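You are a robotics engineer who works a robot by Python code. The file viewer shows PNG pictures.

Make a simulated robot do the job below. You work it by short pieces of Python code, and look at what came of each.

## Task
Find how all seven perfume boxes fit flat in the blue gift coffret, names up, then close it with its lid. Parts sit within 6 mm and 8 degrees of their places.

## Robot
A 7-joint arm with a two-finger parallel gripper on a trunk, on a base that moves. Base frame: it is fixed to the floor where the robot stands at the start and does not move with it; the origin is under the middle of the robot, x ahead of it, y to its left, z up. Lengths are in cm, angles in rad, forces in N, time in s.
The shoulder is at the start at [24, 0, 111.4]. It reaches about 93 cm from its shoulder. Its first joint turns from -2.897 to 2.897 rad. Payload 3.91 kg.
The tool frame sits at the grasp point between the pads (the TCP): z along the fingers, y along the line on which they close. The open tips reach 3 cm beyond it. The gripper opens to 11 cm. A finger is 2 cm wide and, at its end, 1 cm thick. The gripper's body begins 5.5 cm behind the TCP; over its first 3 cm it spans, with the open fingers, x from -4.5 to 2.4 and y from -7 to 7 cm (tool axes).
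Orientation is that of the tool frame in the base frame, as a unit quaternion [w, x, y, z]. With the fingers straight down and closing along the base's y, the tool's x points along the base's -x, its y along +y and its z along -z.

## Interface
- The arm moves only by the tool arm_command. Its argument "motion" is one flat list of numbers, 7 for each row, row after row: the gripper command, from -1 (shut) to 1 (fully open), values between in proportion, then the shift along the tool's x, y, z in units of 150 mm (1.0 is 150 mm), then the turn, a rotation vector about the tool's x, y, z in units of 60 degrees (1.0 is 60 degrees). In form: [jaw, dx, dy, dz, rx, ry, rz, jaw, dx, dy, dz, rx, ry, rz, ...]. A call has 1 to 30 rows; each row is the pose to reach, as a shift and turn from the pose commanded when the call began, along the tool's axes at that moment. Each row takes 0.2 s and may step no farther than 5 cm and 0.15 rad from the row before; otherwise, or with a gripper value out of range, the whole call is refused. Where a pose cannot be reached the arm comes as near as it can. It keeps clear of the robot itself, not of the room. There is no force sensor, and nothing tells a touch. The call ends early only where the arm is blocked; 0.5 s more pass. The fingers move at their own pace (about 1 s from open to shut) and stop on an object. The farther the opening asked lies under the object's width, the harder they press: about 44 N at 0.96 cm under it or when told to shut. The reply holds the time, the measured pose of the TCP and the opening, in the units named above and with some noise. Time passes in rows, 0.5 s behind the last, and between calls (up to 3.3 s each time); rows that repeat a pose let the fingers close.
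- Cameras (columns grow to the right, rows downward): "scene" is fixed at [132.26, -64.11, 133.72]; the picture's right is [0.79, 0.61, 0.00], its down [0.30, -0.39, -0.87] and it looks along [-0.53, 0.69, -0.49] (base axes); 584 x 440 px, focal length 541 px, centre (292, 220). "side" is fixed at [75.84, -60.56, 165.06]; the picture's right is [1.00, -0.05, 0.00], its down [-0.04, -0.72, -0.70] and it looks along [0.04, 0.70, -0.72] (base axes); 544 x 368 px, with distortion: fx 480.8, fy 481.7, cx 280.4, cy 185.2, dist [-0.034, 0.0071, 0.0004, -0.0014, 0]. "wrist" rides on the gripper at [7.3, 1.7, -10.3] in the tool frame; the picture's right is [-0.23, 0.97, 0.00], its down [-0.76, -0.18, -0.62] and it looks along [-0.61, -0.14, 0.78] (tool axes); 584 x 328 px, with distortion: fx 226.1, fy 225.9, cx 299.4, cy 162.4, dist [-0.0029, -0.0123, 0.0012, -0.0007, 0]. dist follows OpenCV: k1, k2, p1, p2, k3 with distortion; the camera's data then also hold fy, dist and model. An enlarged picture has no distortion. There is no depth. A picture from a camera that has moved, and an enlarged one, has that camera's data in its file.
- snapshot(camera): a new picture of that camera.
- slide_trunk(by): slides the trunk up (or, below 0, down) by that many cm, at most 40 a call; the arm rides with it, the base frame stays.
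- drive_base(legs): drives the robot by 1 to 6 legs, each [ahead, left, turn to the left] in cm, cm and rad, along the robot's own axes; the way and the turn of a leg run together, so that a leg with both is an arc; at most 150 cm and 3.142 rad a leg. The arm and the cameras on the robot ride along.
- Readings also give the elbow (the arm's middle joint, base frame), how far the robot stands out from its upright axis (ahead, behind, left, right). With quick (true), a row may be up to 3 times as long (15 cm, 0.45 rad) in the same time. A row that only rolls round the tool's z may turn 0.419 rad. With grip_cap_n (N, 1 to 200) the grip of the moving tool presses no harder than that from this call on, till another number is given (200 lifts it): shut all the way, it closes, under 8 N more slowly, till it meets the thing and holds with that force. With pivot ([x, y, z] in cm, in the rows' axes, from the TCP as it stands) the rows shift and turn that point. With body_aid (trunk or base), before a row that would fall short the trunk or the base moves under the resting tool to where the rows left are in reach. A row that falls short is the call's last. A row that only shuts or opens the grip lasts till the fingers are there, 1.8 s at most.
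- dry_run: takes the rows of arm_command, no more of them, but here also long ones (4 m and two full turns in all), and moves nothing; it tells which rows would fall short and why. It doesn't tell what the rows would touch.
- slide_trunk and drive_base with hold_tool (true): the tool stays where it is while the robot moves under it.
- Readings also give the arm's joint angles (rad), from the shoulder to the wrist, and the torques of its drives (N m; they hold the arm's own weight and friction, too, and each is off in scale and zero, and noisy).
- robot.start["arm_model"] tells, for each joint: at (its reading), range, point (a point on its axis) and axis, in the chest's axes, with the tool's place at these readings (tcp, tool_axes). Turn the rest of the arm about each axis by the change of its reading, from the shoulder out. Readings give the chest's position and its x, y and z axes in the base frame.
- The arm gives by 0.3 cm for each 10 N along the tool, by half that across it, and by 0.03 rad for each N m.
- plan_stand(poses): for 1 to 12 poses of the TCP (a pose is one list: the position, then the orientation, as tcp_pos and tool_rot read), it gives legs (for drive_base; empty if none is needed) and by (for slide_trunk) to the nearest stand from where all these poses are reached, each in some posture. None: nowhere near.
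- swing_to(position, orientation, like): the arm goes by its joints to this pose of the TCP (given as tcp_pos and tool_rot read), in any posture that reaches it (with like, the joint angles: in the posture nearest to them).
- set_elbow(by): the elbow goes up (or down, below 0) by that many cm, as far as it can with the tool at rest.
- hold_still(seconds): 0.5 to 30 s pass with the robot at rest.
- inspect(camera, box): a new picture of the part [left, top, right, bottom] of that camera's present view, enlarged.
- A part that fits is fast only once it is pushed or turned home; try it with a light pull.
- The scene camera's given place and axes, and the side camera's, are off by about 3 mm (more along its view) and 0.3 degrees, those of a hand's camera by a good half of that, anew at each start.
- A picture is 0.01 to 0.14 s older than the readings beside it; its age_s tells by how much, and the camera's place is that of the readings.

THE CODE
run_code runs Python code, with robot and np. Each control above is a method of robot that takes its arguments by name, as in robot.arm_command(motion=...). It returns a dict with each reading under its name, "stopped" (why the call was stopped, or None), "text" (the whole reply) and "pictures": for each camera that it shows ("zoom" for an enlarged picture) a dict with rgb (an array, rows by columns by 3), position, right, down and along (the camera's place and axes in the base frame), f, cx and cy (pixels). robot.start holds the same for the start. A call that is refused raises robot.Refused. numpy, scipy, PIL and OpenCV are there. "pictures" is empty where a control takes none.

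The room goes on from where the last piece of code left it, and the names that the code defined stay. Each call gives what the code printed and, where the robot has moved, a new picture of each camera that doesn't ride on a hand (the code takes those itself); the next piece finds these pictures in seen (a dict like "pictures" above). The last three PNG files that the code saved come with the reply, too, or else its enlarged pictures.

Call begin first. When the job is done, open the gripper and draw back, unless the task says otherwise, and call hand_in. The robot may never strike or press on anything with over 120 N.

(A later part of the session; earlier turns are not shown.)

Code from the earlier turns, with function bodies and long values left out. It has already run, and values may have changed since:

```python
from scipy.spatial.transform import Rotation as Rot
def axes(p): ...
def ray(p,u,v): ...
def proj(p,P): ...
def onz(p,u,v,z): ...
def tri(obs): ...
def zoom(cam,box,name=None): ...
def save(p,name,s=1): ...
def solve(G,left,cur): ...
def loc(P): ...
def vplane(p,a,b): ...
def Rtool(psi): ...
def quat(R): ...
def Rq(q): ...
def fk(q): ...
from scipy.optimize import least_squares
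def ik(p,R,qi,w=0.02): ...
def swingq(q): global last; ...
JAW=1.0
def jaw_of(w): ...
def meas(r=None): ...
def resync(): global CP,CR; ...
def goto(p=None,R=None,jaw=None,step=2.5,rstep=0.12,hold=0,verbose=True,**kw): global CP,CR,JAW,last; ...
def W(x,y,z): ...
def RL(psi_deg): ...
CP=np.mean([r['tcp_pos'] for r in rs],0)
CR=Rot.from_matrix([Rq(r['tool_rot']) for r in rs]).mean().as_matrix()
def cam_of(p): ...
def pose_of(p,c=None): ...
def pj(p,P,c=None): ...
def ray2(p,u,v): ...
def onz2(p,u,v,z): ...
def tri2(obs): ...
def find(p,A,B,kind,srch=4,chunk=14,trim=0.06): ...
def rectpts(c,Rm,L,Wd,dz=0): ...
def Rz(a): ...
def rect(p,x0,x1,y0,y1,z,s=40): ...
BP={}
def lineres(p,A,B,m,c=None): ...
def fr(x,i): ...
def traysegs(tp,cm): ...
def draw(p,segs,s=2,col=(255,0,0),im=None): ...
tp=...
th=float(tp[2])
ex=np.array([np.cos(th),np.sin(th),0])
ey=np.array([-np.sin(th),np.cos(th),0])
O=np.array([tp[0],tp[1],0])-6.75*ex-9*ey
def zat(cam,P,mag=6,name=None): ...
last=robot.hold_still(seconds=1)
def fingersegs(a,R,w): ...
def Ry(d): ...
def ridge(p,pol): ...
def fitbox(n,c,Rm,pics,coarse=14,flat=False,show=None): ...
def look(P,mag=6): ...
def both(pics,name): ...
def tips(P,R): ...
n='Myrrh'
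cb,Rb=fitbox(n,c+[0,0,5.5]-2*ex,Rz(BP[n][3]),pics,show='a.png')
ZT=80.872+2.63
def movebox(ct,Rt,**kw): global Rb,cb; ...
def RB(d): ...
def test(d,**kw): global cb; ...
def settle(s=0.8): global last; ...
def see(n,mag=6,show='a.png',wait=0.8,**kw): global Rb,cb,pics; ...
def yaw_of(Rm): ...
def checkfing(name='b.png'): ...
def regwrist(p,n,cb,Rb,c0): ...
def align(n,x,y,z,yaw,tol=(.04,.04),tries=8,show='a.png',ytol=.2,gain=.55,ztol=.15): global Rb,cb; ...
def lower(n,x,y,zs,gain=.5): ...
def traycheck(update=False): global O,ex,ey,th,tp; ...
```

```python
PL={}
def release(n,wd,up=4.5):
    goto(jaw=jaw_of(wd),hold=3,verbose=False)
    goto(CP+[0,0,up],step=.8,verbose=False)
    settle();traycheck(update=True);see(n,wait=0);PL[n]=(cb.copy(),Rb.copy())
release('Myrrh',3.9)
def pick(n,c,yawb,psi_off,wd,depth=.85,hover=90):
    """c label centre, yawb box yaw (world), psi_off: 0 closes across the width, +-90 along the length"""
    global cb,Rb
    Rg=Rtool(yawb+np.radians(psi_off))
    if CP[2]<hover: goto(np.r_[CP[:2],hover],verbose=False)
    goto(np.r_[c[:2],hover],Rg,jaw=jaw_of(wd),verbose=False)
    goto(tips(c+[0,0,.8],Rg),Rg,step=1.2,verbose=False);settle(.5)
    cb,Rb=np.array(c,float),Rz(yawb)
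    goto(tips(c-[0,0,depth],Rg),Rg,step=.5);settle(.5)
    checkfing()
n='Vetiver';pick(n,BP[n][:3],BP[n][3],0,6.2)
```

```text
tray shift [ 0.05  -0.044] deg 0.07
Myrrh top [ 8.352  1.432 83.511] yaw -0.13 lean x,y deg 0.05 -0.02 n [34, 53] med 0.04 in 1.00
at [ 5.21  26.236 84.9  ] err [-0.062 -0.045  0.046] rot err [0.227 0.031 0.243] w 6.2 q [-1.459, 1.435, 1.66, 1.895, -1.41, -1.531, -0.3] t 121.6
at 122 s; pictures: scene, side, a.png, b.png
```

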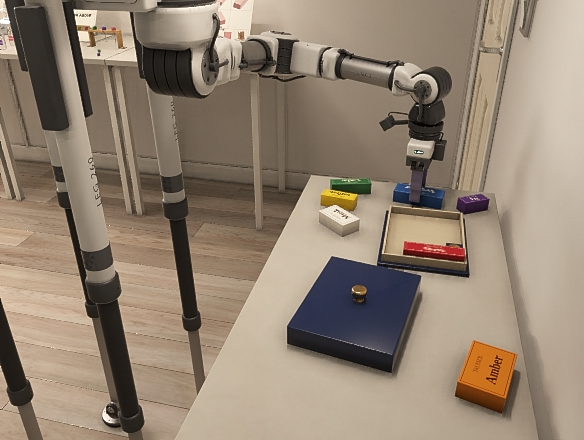

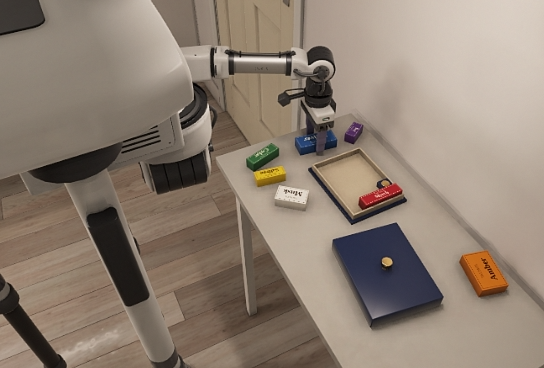

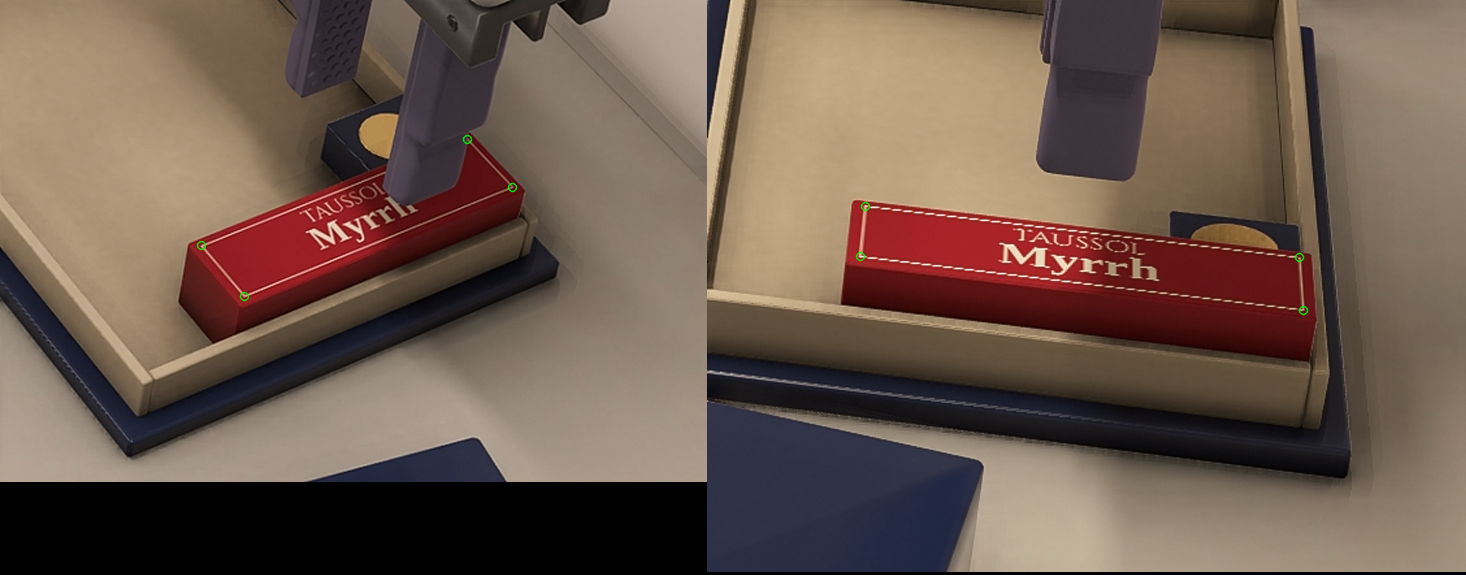

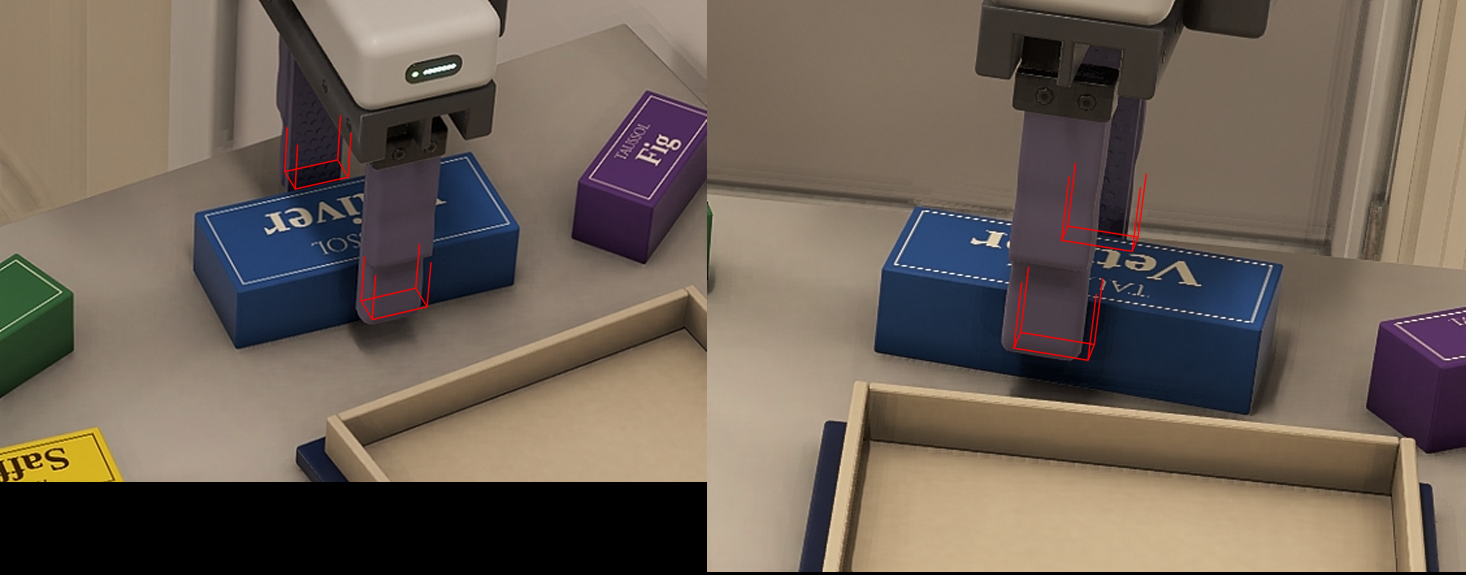

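```python
def grab(up=4.5):
    goto(jaw=-1,hold=3,grip_cap_n=20,verbose=False);print('width',last['width'])
    movebox(cb+[0,0,1.0],Rb,step=.5,verbose=False);movebox(cb+[0,0,up-1],Rb,step=1.2,verbose=False)
grab()
movebox(W(7.95,8.45,87.2),RB(-90),step=1.5)
see(n,coarse=18)
print(align(n,7.95,8.45,ZT+2.9,-90,tol=(.12,.12),ztol=.2))
```

```text
width 4.33
at [ 7.812  8.306 89.37 ] err [-0.067 -0.188  0.02 ] rot err [-0.     0.     0.195] w 4.33 q [-1.119, 1.511, 1.611, 2.012, -1.501, -1.559, 0.674] t 129.2
Vetiver top [ 7.596  7.967 87.229] yaw -89.76 lean x,y deg 0.16 0.02 n [31, 37] med 0.03 in 1.00
Vetiver top [ 7.596  7.942 87.246] yaw -89.76 lean x,y deg 0.13 0.01 n [31, 37] med 0.03 in 1.00
Vetiver top [ 7.96   8.383 86.448] yaw -89.76 lean x,y deg 0.13 0.01 n [29, 37] med 0.02 in 1.00
Vetiver top [ 7.936  8.477 86.413] yaw -90.27 lean x,y deg 0.14 0.00 n [29, 37] med 0.02 in 1.00
Vetiver top [ 7.938  8.48  86.414] yaw -90.26 lean x,y deg 0.14 0.00 n [29, 37] med 0.02 in 1.00
Vetiver top [ 7.943  8.48  86.379] yaw -89.76 lean x,y deg 0.15 -0.00 n [29, 37] med 0.02 in 1.00
Vetiver top [ 7.945  8.481 86.446] yaw -89.77 lean x,y deg 0.14 -0.01 n [29, 37] med 0.03 in 1.00
Vetiver top [ 7.978  8.42  86.466] yaw -90.26 lean x,y deg 0.19 -0.03 n [32, 37] med 0.03 in 1.00
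Vetiver top [ 7.979  8.389 86.447] yaw -90.26 lean x,y deg 0.15 -0.01 n [29, 37] med 0.02 in 1.00
False
at 140 s; pictures: scene, side, a.png
```

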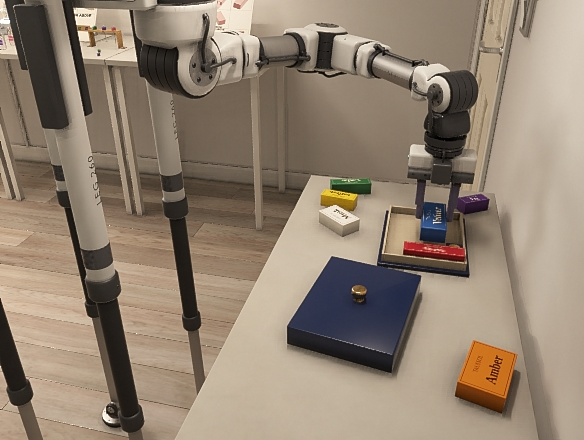

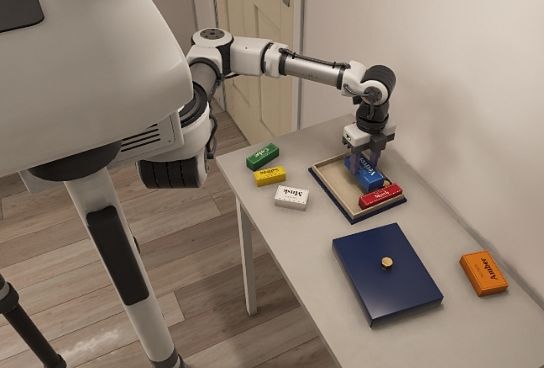

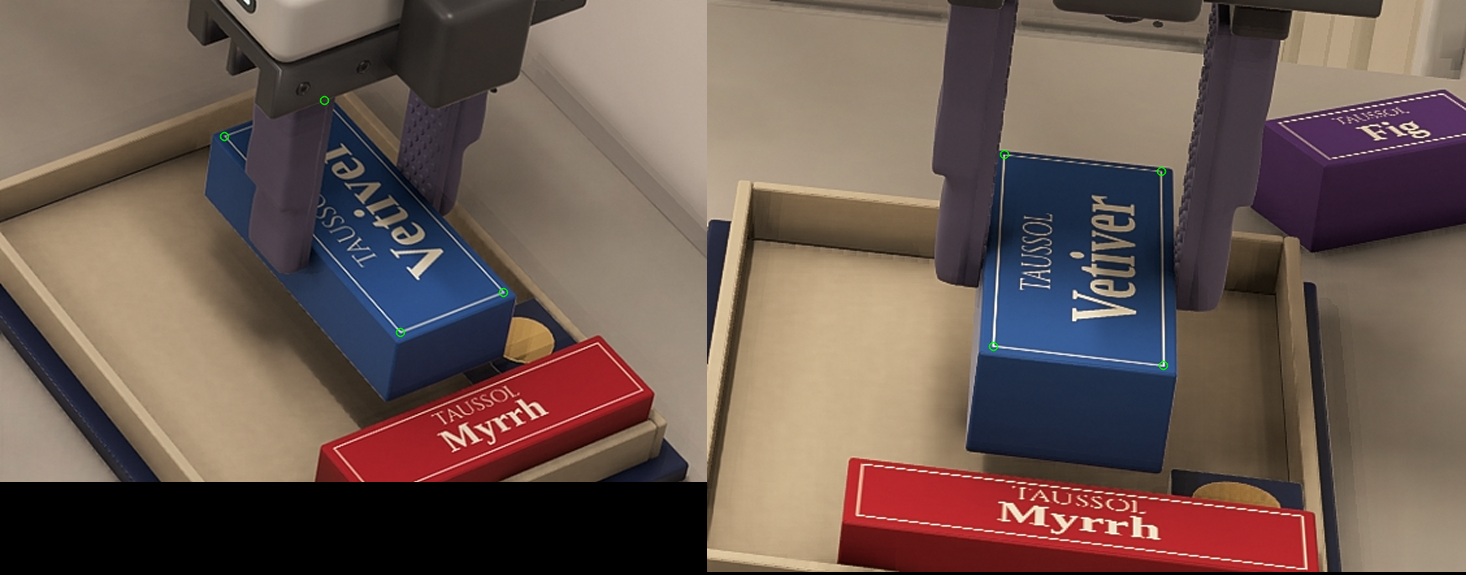

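```python
ok=lower(n,7.98,8.4,[ZT+2.3,ZT+1.2,ZT+.25])
if ok:
    print(align(n,8.05,8.07,ZT+.15,-90,tol=(.08,.035),ytol=.35,tries=5));traycheck()
```

```text
Vetiver top [ 7.942  8.408 85.755] yaw -90.26 lean x,y deg 0.18 -0.03 n [31, 37] med 0.02 in 1.00
Vetiver top [ 7.969  8.52  84.714] yaw -90.26 lean x,y deg 0.17 -0.02 n [29, 38] med 0.04 in 1.00
Vetiver top [ 7.963  8.422 83.677] yaw -90.25 lean x,y deg 0.17 -0.02 n [29, 38] med 0.06 in 1.00
Vetiver top [ 7.962  8.41  83.681] yaw -90.28 lean x,y deg 0.14 -0.02 n [29, 39] med 0.03 in 1.00
Vetiver top [ 8.025  8.178 83.643] yaw -89.76 lean x,y deg 0.14 -0.02 n [29, 39] med 0.05 in 1.00
Vetiver top [ 8.052  8.083 83.71 ] yaw -89.76 lean x,y deg 0.15 -0.02 n [30, 39] med 0.04 in 1.00
True
tray shift [-0.  0.] deg -0.01
at 151 s; pictures: scene, side, a.png
```

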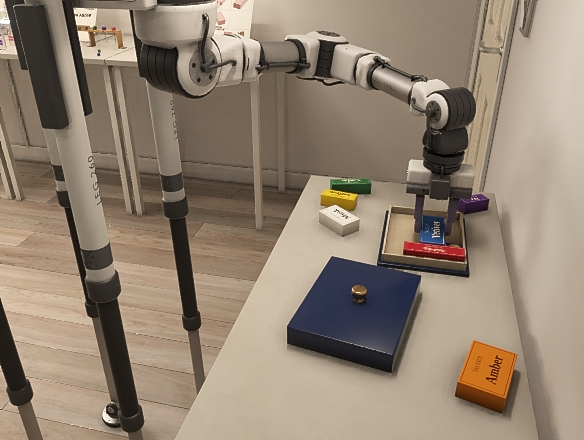

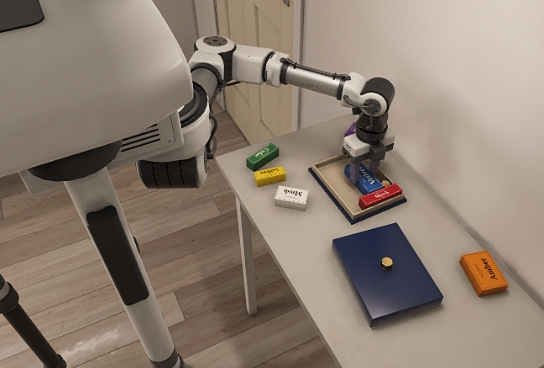

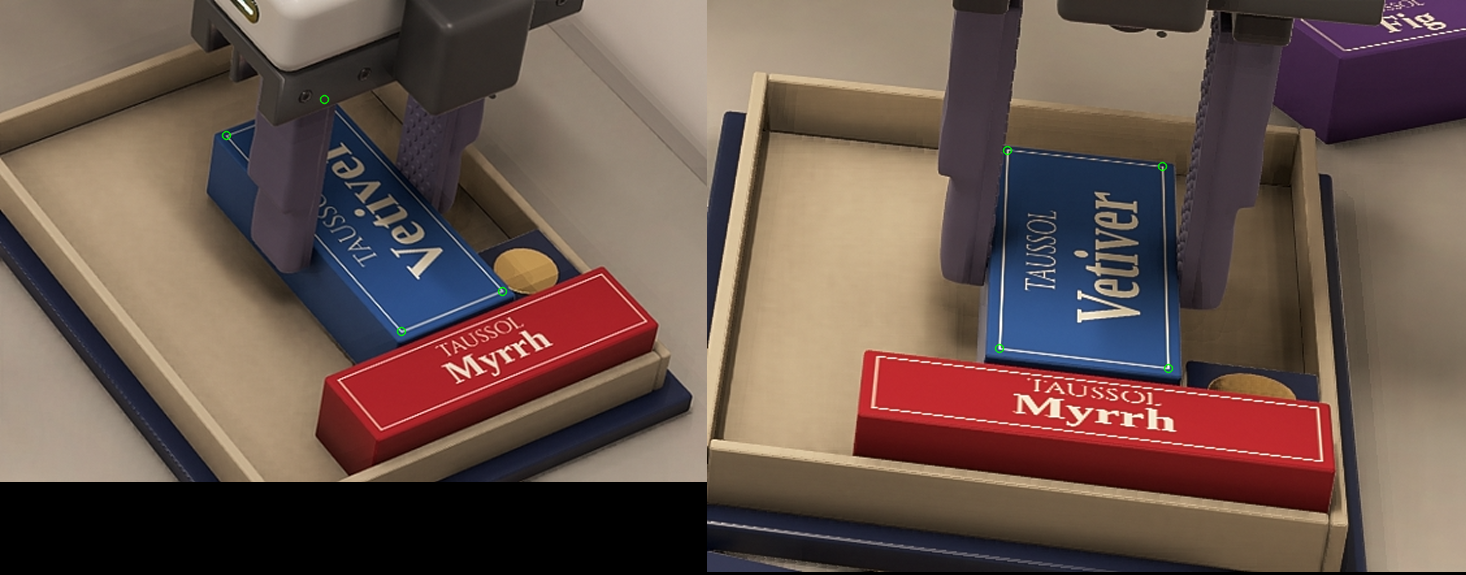

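```python
def setdown(n):
    movebox(np.r_[cb[:2],ZT],Rb,step=.1,verbose=False);see(n)
setdown(n);release(n,5.4)
n='Saffron';pick(n,BP[n][:3],BP[n][3],-90,9.2,depth=.8)
```

```text
Vetiver top [ 8.056  8.104 83.56 ] yaw -89.76 lean x,y deg 0.18 -0.02 n [30, 39] med 0.05 in 1.00
tray shift [-0.  0.] deg -0.01
Vetiver top [ 8.056  8.087 83.512] yaw -89.78 lean x,y deg -0.02 0.04 n [35, 39] med 0.03 in 1.00
at [-11.442  20.365  84.86 ] err [-0.186 -0.095 -0.044] rot err [ 0.091 -0.07  -0.013] w 9.25 q [-1.833, 1.48, 1.796, 2.452, -1.339, -1.497, 1.096] t 161.0
at 162 s; pictures: scene, side, a.png, b.png
```

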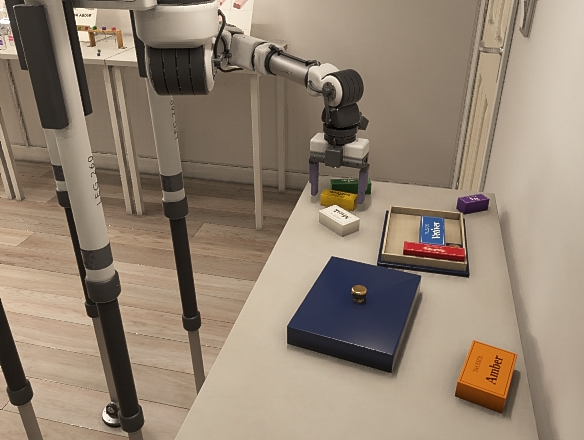

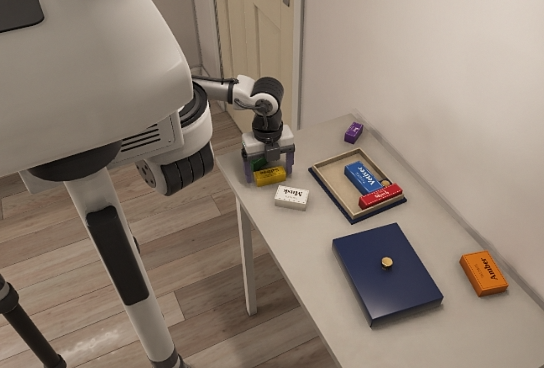

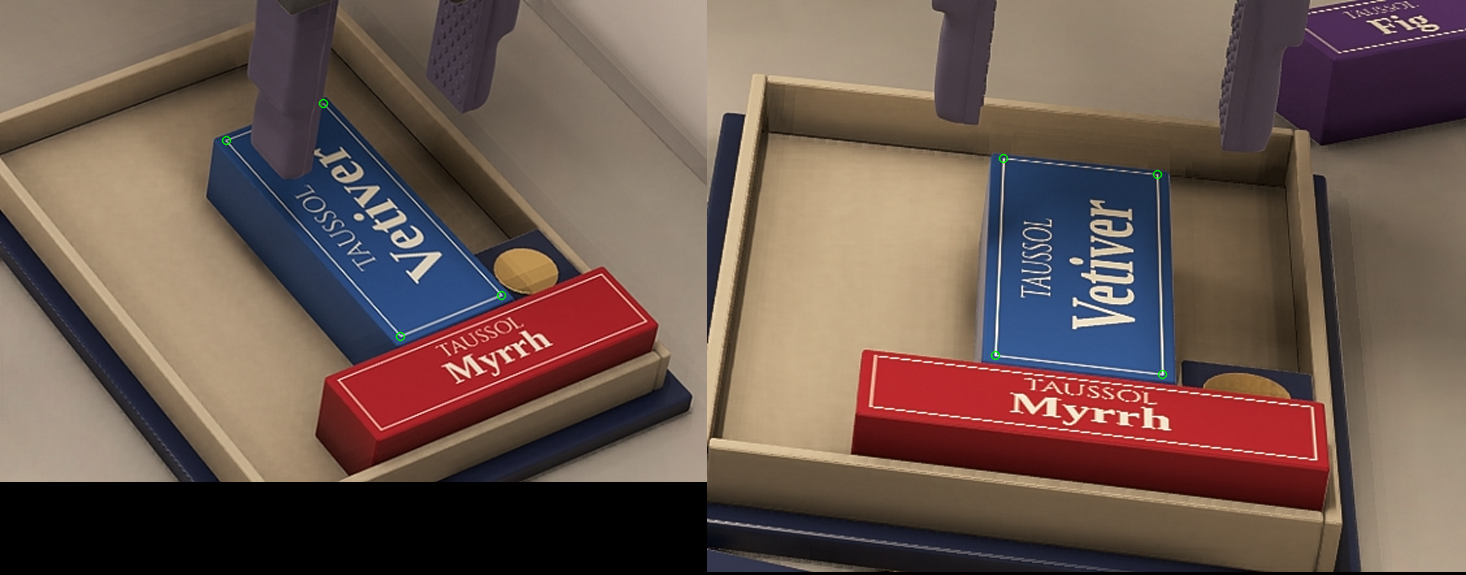

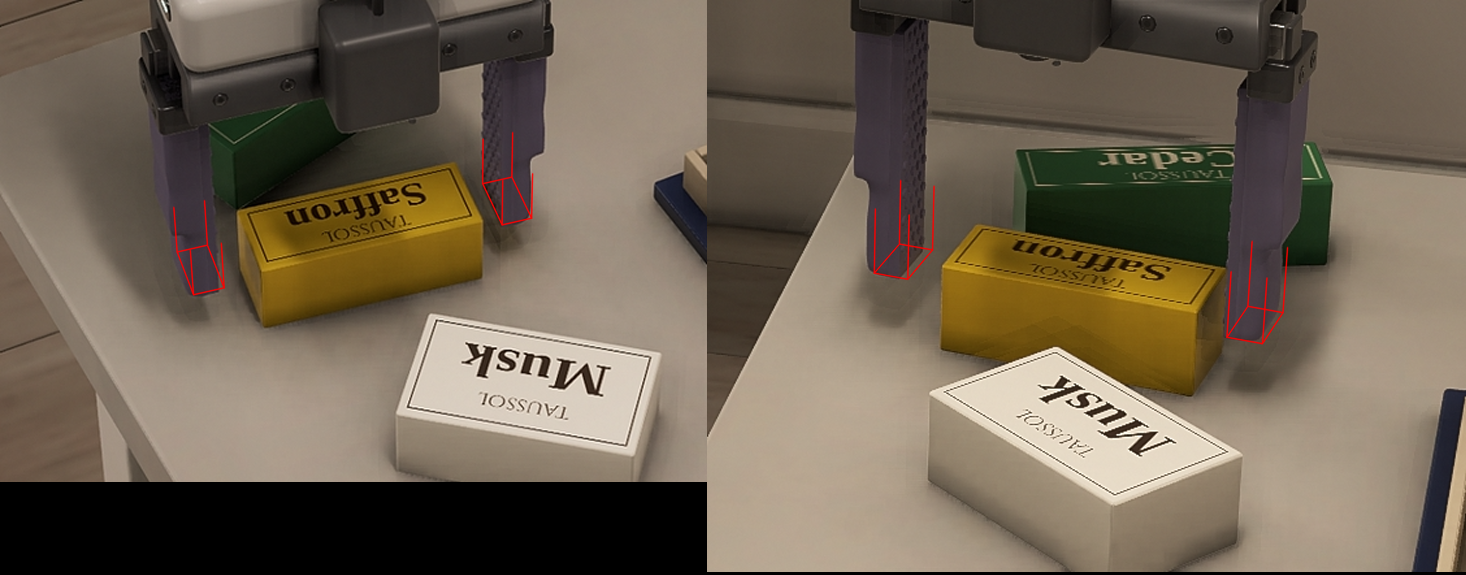

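```python
goto(CP+.33*ex,verbose=False);settle(.5)
grab(5)
movebox(W(3,14,87.7),RB(60),step=2,verbose=False)
movebox(W(11.92,10.0,87.2),RB(90),step=1.5)
see(n,coarse=18)
print(align(n,11.92,10.0,ZT+2.85,90,tol=(.06,.12),ztol=.15,ytol=.35))
```

```text
width 7.31
at [11.842 10.283 89.42 ] err [-0.004 -0.048  0.02 ] rot err [0.112 0.024 0.529] w 7.31 q [-1.072, 1.529, 1.573, 1.862, -1.527, -1.581, -0.798] t 171.3
Saffron top [11.393 10.316 87.267] yaw 90.06 lean x,y deg -0.28 -0.01 n [21, 10] med 0.05 in 1.00
Saffron top [11.396 10.304 87.284] yaw 90.06 lean x,y deg -0.35 0.01 n [21, 10] med 0.03 in 1.00
Saffron top [11.841  9.989 86.386] yaw 90.08 lean x,y deg -0.30 -0.06 n [21, 10] med 0.03 in 0.97
Saffron top [11.934  9.994 86.39 ] yaw 90.06 lean x,y deg -0.34 0.03 n [22, 10] med 0.02 in 1.00
True
at 176 s; pictures: scene, side, a.png
```

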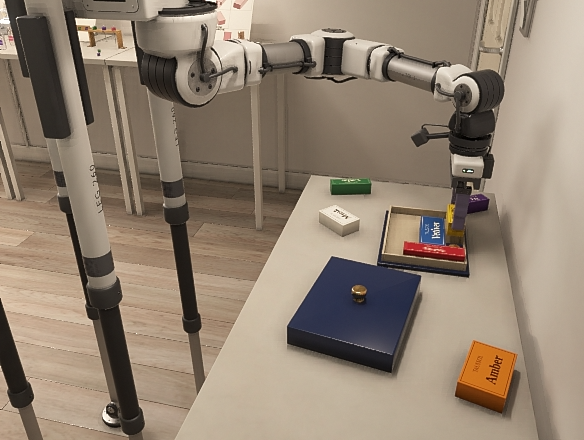

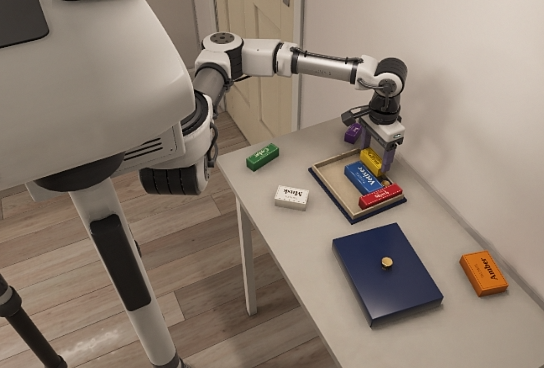

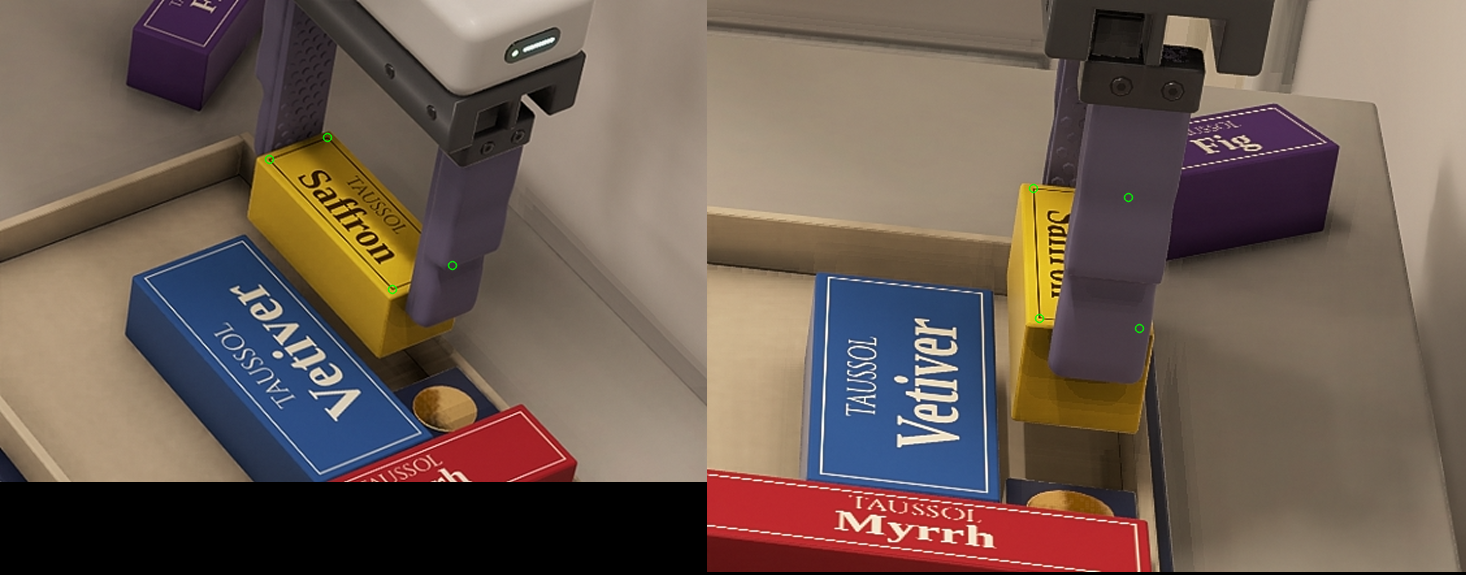

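```python
ok=lower(n,11.92,9.95,[ZT+2.45,ZT+1.8,ZT+1.3,ZT+.7,ZT+.3])
if ok:
    print(align(n,12.08,9.67,ZT+.17,90,tol=(.04,.04),ytol=.35,tries=6));traycheck()
```

```text
Saffron top [11.859  9.997 85.872] yaw 90.09 lean x,y deg -0.29 -0.09 n [21, 10] med 0.03 in 0.97
Saffron top [11.872  9.989 85.36 ] yaw 90.05 lean x,y deg -0.30 0.00 n [21, 10] med 0.04 in 1.00
Saffron top [11.875  9.966 84.789] yaw 90.05 lean x,y deg -0.35 0.03 n [21, 10] med 0.01 in 1.00
Saffron top [11.905  9.873 84.249] yaw 90.05 lean x,y deg -0.35 0.05 n [21, 10] med 0.01 in 1.00
Saffron top [11.887  9.981 83.748] yaw 90.05 lean x,y deg -0.38 0.03 n [20, 10] med 0.02 in 1.00
Saffron top [11.887  9.983 83.75 ] yaw 90.05 lean x,y deg -0.37 0.03 n [20, 10] med 0.01 in 1.00
Saffron top [12.068  9.685 83.732] yaw 90.05 lean x,y deg 0.11 0.16 n [21, 10] med 0.02 in 1.00
True
tray shift [0.001 0.   ] deg -0.00
at 188 s; pictures: scene, side, a.png
```

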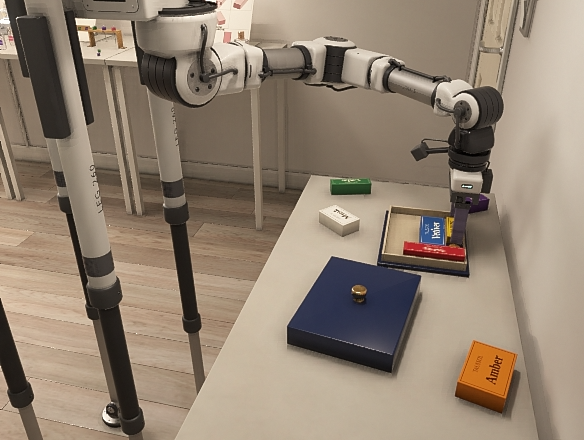

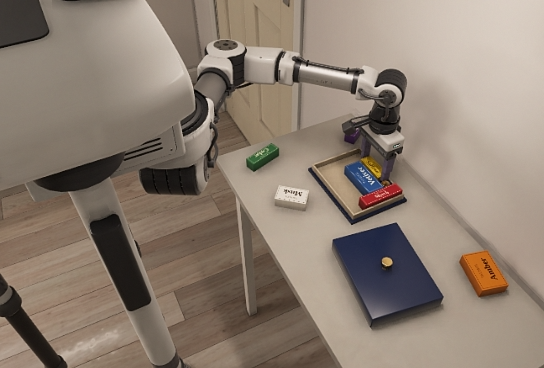

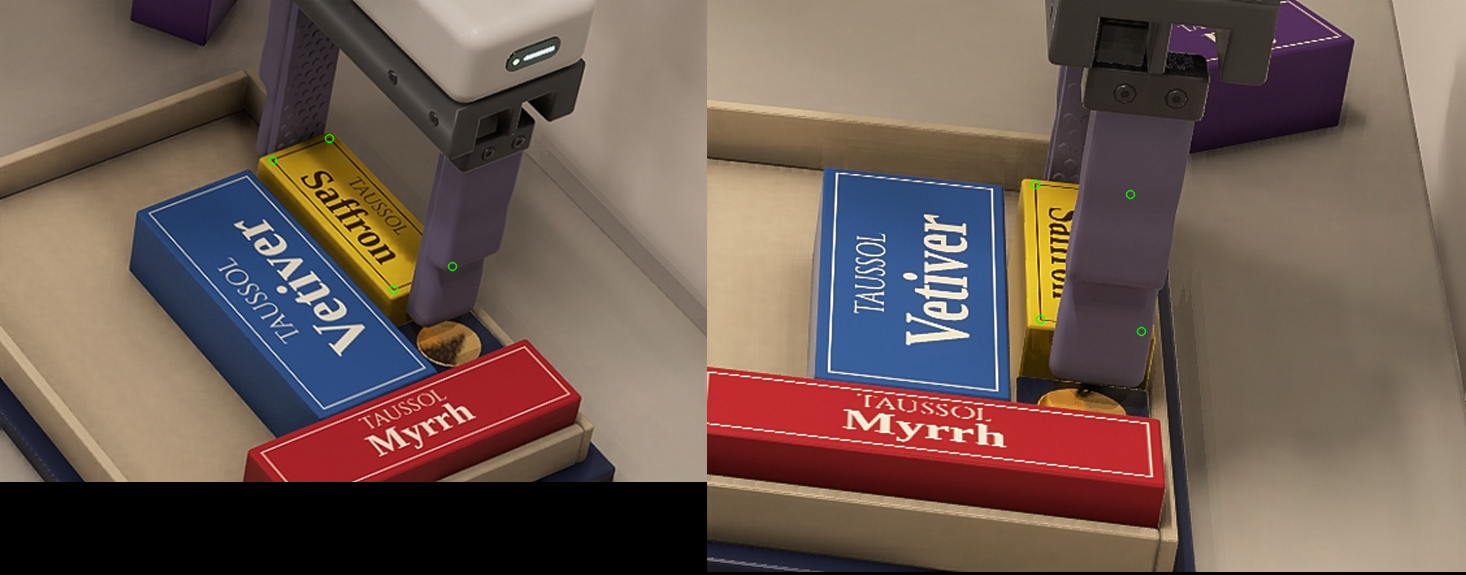

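```python
setdown(n);release(n,8.3)
n='Vetiver';cb,Rb=PL[n]
goto(W(4.3,8.1,89.5),RL(0),jaw=jaw_of(4.5),verbose=False)
goto(W(4.3,8.1,84.8),step=.8);see(n);checkfing()
```

```text
Saffron top [12.021  9.678 83.519] yaw 90.06 lean x,y deg 0.10 0.09 n [21, 10] med 0.02 in 1.00
tray shift [ 0.001 -0.   ] deg -0.00
Saffron top [12.017  9.676 83.514] yaw 90.07 lean x,y deg -0.10 0.04 n [26, 21] med 0.03 in 1.00
at [ 4.092  8.208 84.78 ] err [-0.234  0.013 -0.02 ] rot err [0.224 0.048 0.196] w 4.51 q [-1.185, 1.466, 1.67, 2.128, -1.428, -1.545, -0.953] t 197.1
Vetiver top [ 8.057  8.11  83.5  ] yaw -89.77 lean x,y deg 0.04 0.04 n [24, 39] med 0.05 in 0.98
at 198 s; pictures: scene, side, a.png, b.png
```

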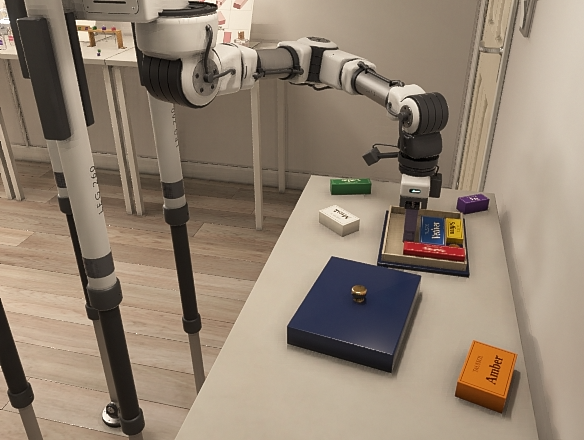

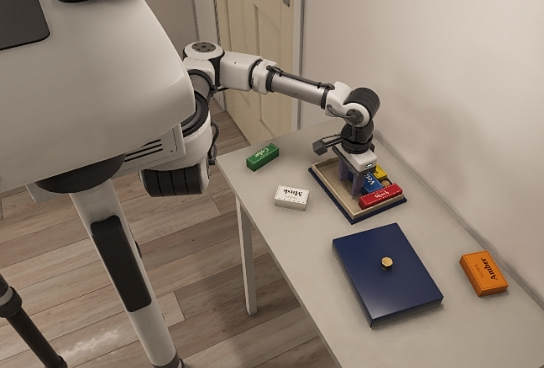

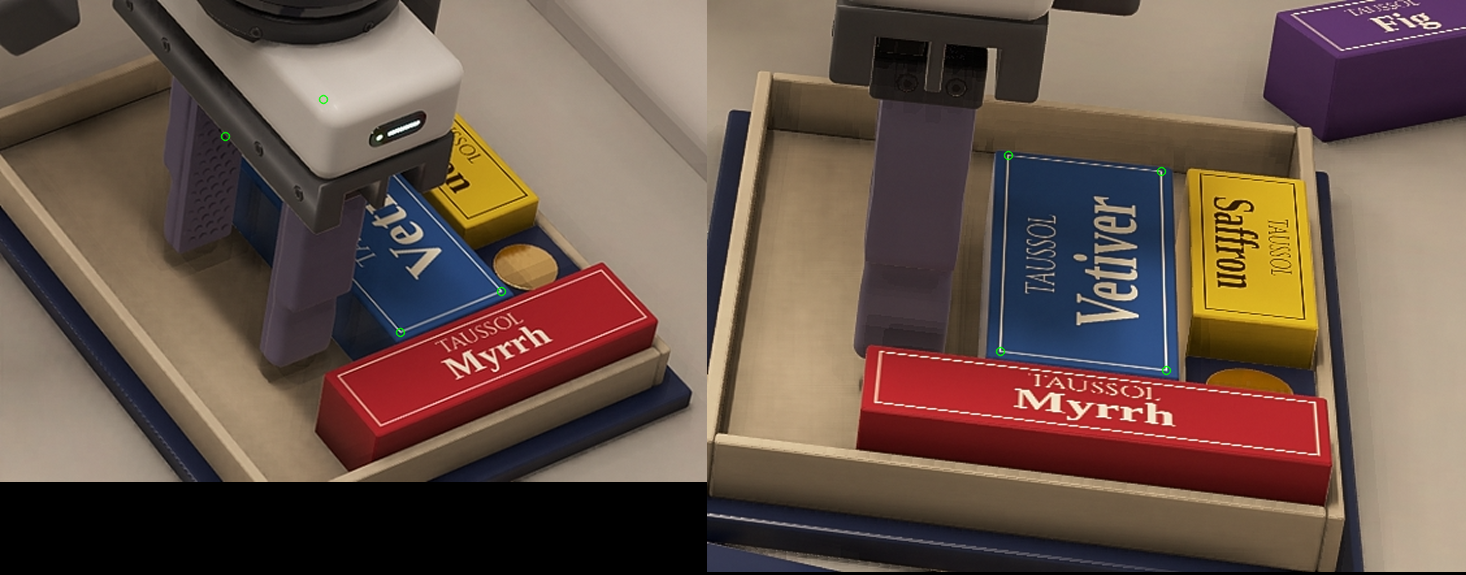

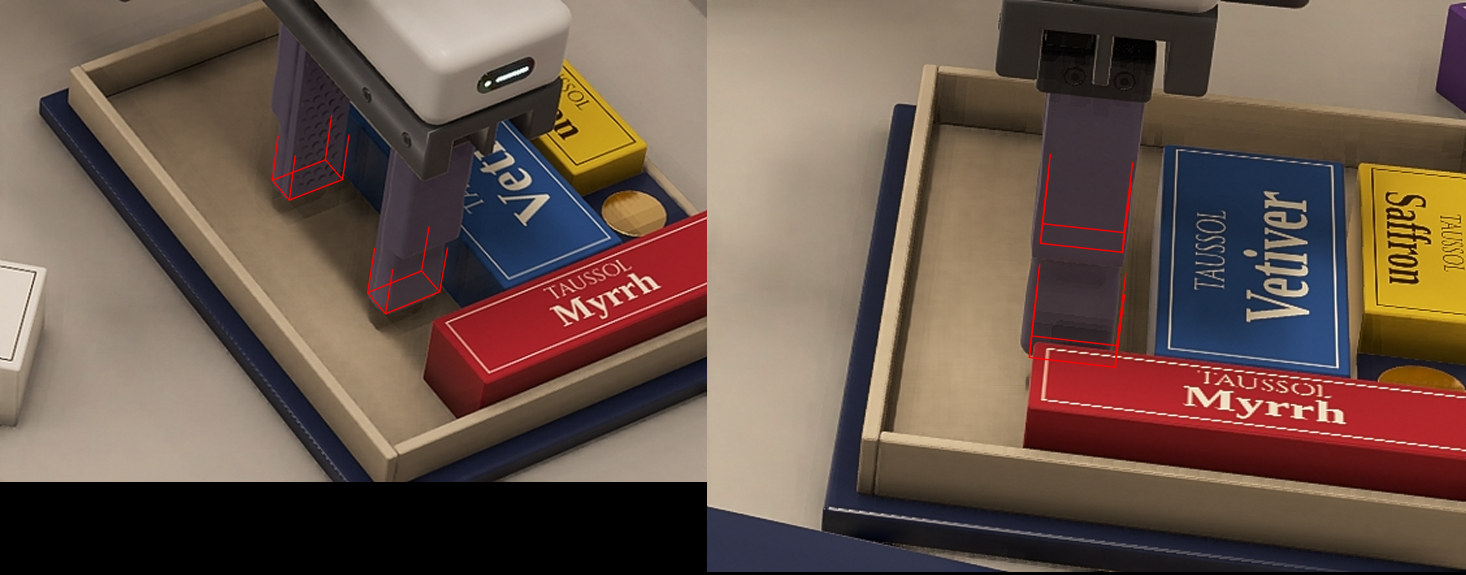

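```python
goto(CP+.75*ex,step=.2,verbose=False);see(n)
for i in range(6):
    e=8.35-loc(cb)[0]
    if e<.025: break
    goto(CP+min(.15,max(e,.04))*ex,verbose=False);see(n)
traycheck()
goto(CP-.6*ex,step=.3,verbose=False);goto(CP+[0,0,5.5],step=1.2,verbose=False)
def survey(show='a.png'):
    settle();ps=traycheck(update=True)
    for k in PL:
        pp=look(PL[k][0]-[0,0,1]);PL[k]=fitbox(k,*PL[k],pp,coarse=8)
    both([ps['side'],ps['scene']],show)
PL[n]=(cb,Rb);survey()
```

```text
Vetiver top [ 8.057  8.112 83.498] yaw -89.76 lean x,y deg 0.01 0.04 n [21, 39] med 0.06 in 1.00
Vetiver top [ 8.088  8.101 83.498] yaw -89.84 lean x,y deg 0.02 0.04 n [20, 38] med 0.06 in 1.00
Vetiver top [ 8.212  8.116 83.494] yaw -89.83 lean x,y deg 0.02 0.03 n [19, 38] med 0.03 in 1.00
Vetiver top [ 8.339  8.101 83.515] yaw -89.81 lean x,y deg -0.01 0.04 n [19, 37] med 0.06 in 1.00
tray shift [0.003 0.   ] deg -0.00
tray shift [ 0.002 -0.   ] deg -0.00
Myrrh top [ 8.362  1.419 83.509] yaw -0.02 lean x,y deg 0.02 -0.02 n [37, 53] med 0.04 in 1.00
Vetiver top [ 8.339  8.101 83.515] yaw -89.81 lean x,y deg -0.01 0.05 n [33, 39] med 0.04 in 1.00
Saffron top [12.016  9.677 83.513] yaw 90.07 lean x,y deg -0.11 0.05 n [19, 24] med 0.03 in 1.00
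at 207 s; pictures: scene, side, a.png
```

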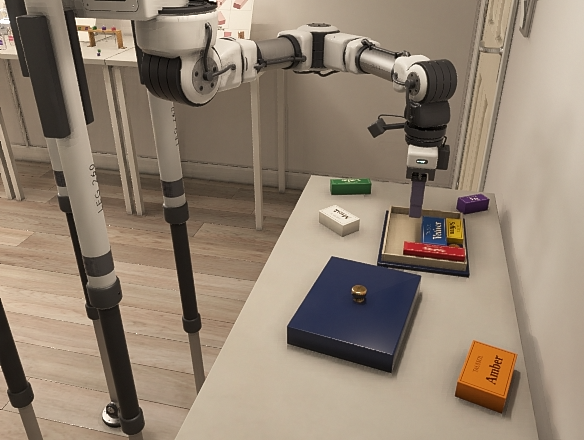

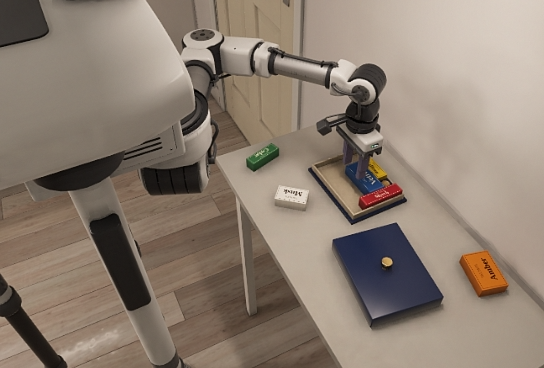

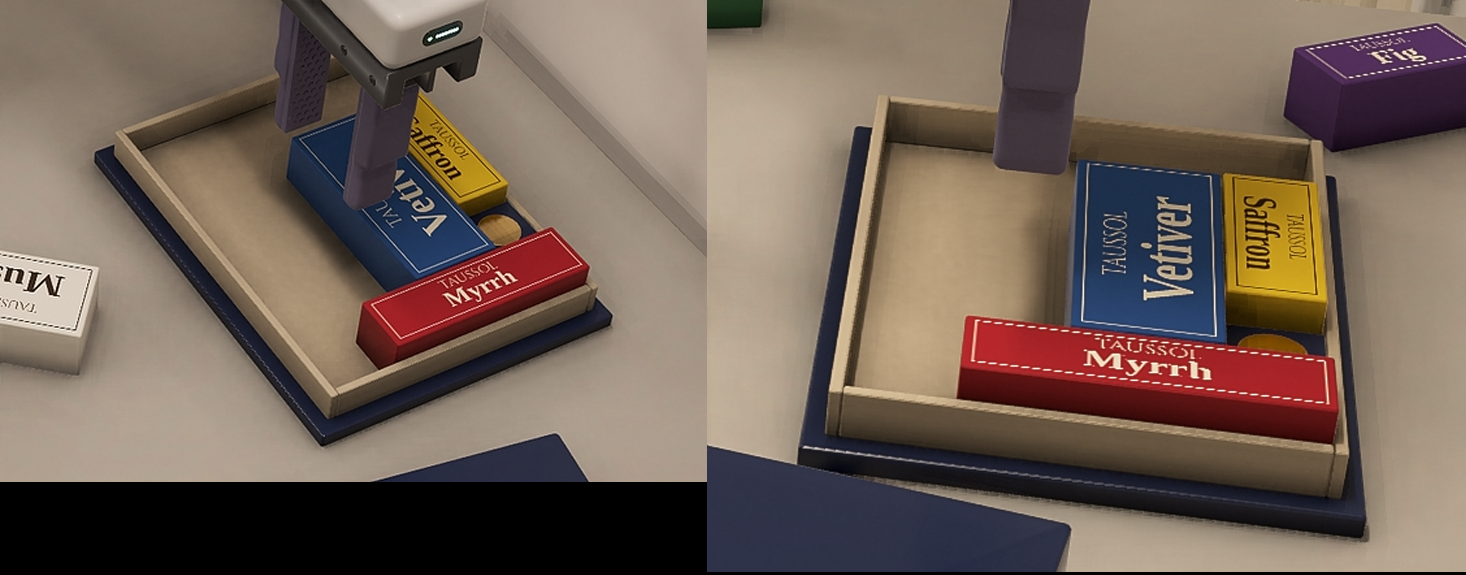

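```python
def dry(poses):
    m=[]
    for a,b in poses: m+=[JAW]+list(CR.T@(a-CP)/15.)+list(Rot.from_matrix(CR.T@b).as_rotvec()/(np.pi/3))
    print(robot.dry_run(motion=[float(x) for x in m])['text'])
n='Musk';c=BP[n][:3];Rg=Rtool(BP[n][3]-np.pi/2)
dry([(np.r_[c[:2],90],Rg),(np.r_[c[:2],84.9],Rg)])
```

```text
every row is in reach
at 207 s; pictures: scene, side
```

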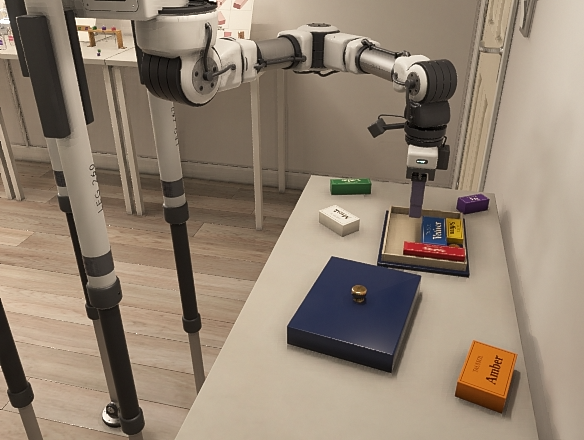

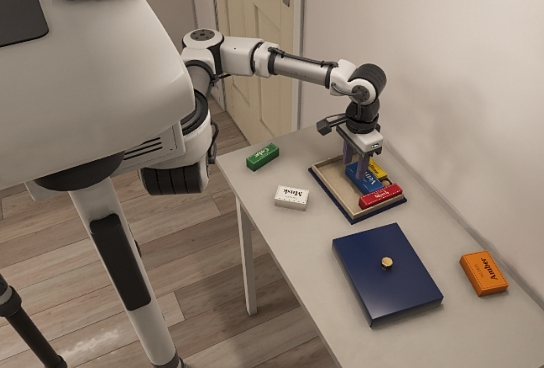

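```python
OFF=.33*ex+.05*ey
def pick(n,c,yawb,psi_off,wd,depth=.8,hover=90):
    global cb,Rb
    Rg=Rtool(yawb+np.radians(psi_off));g=np.array(c)+OFF
    if CP[2]<hover: goto(np.r_[CP[:2],hover],verbose=False)
    goto(np.r_[g[:2],hover],Rg,jaw=jaw_of(wd),verbose=False)
    goto(tips(g+[0,0,.8],Rg),Rg,step=1.2,verbose=False);settle(.5)
    cb,Rb=np.array(c,float),Rz(yawb)
    goto(tips(g-[0,0,depth],Rg),Rg,step=.5);settle(.5)
    checkfing()
pick(n,BP[n][:3],BP[n][3],-90,9.2)
```

```text
at [-9.612 11.494 84.86 ] err [-0.069 -0.045 -0.044] rot err [ 0.16  -0.023  0.276] w 9.18 q [-1.564, 1.48, 1.792, 2.522, -1.337, -1.517, 1.3] t 214.4
at 215 s; pictures: scene, side, b.png
```

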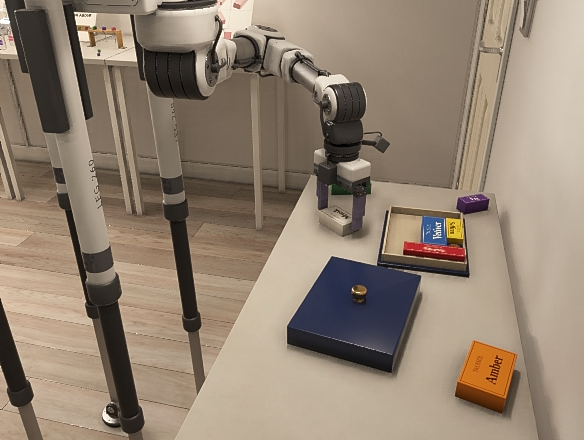

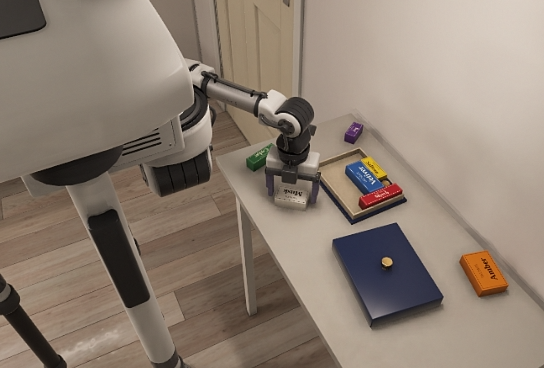

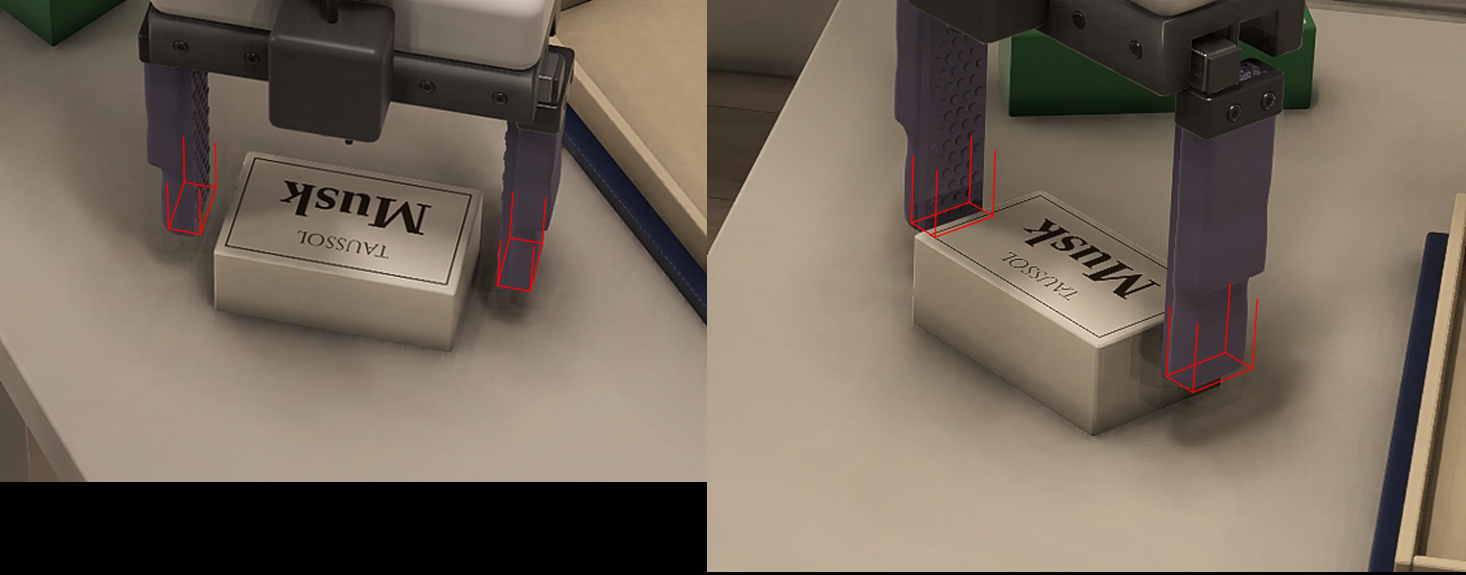

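```python
grab(5)
movebox(W(9.6,15.72,87.2),RB(0),step=2)
see(n,coarse=18)
print(align(n,9.6,15.72,ZT+2.8,0,tol=(.1,.04),ztol=.12,ytol=.35))
```

```text
width 7.33
at [ 9.622 15.947 89.27 ] err [-0.167 -0.104 -0.13 ] rot err [ 0.006 -0.413  0.208] w 7.33 q [-1.215, 1.534, 1.574, 1.897, -1.534, -1.576, 0.885] t 221.3
Musk top [ 9.471 15.985 87.156] yaw 0.13 lean x,y deg -0.13 0.09 n [25, 36] med 0.03 in 1.00
Musk top [ 9.472 15.989 87.159] yaw 0.13 lean x,y deg -0.12 0.09 n [25, 36] med 0.03 in 1.00
Musk top [ 9.537 15.783 86.398] yaw 0.12 lean x,y deg -0.12 0.09 n [25, 36] med 0.03 in 1.00
Musk top [ 9.559 15.661 86.386] yaw 0.10 lean x,y deg -0.14 0.09 n [25, 36] med 0.03 in 1.00
Musk top [ 9.538 15.755 86.263] yaw 0.10 lean x,y deg -0.14 0.09 n [25, 36] med 0.03 in 1.00
True
at 227 s; pictures: scene, side, a.png
```

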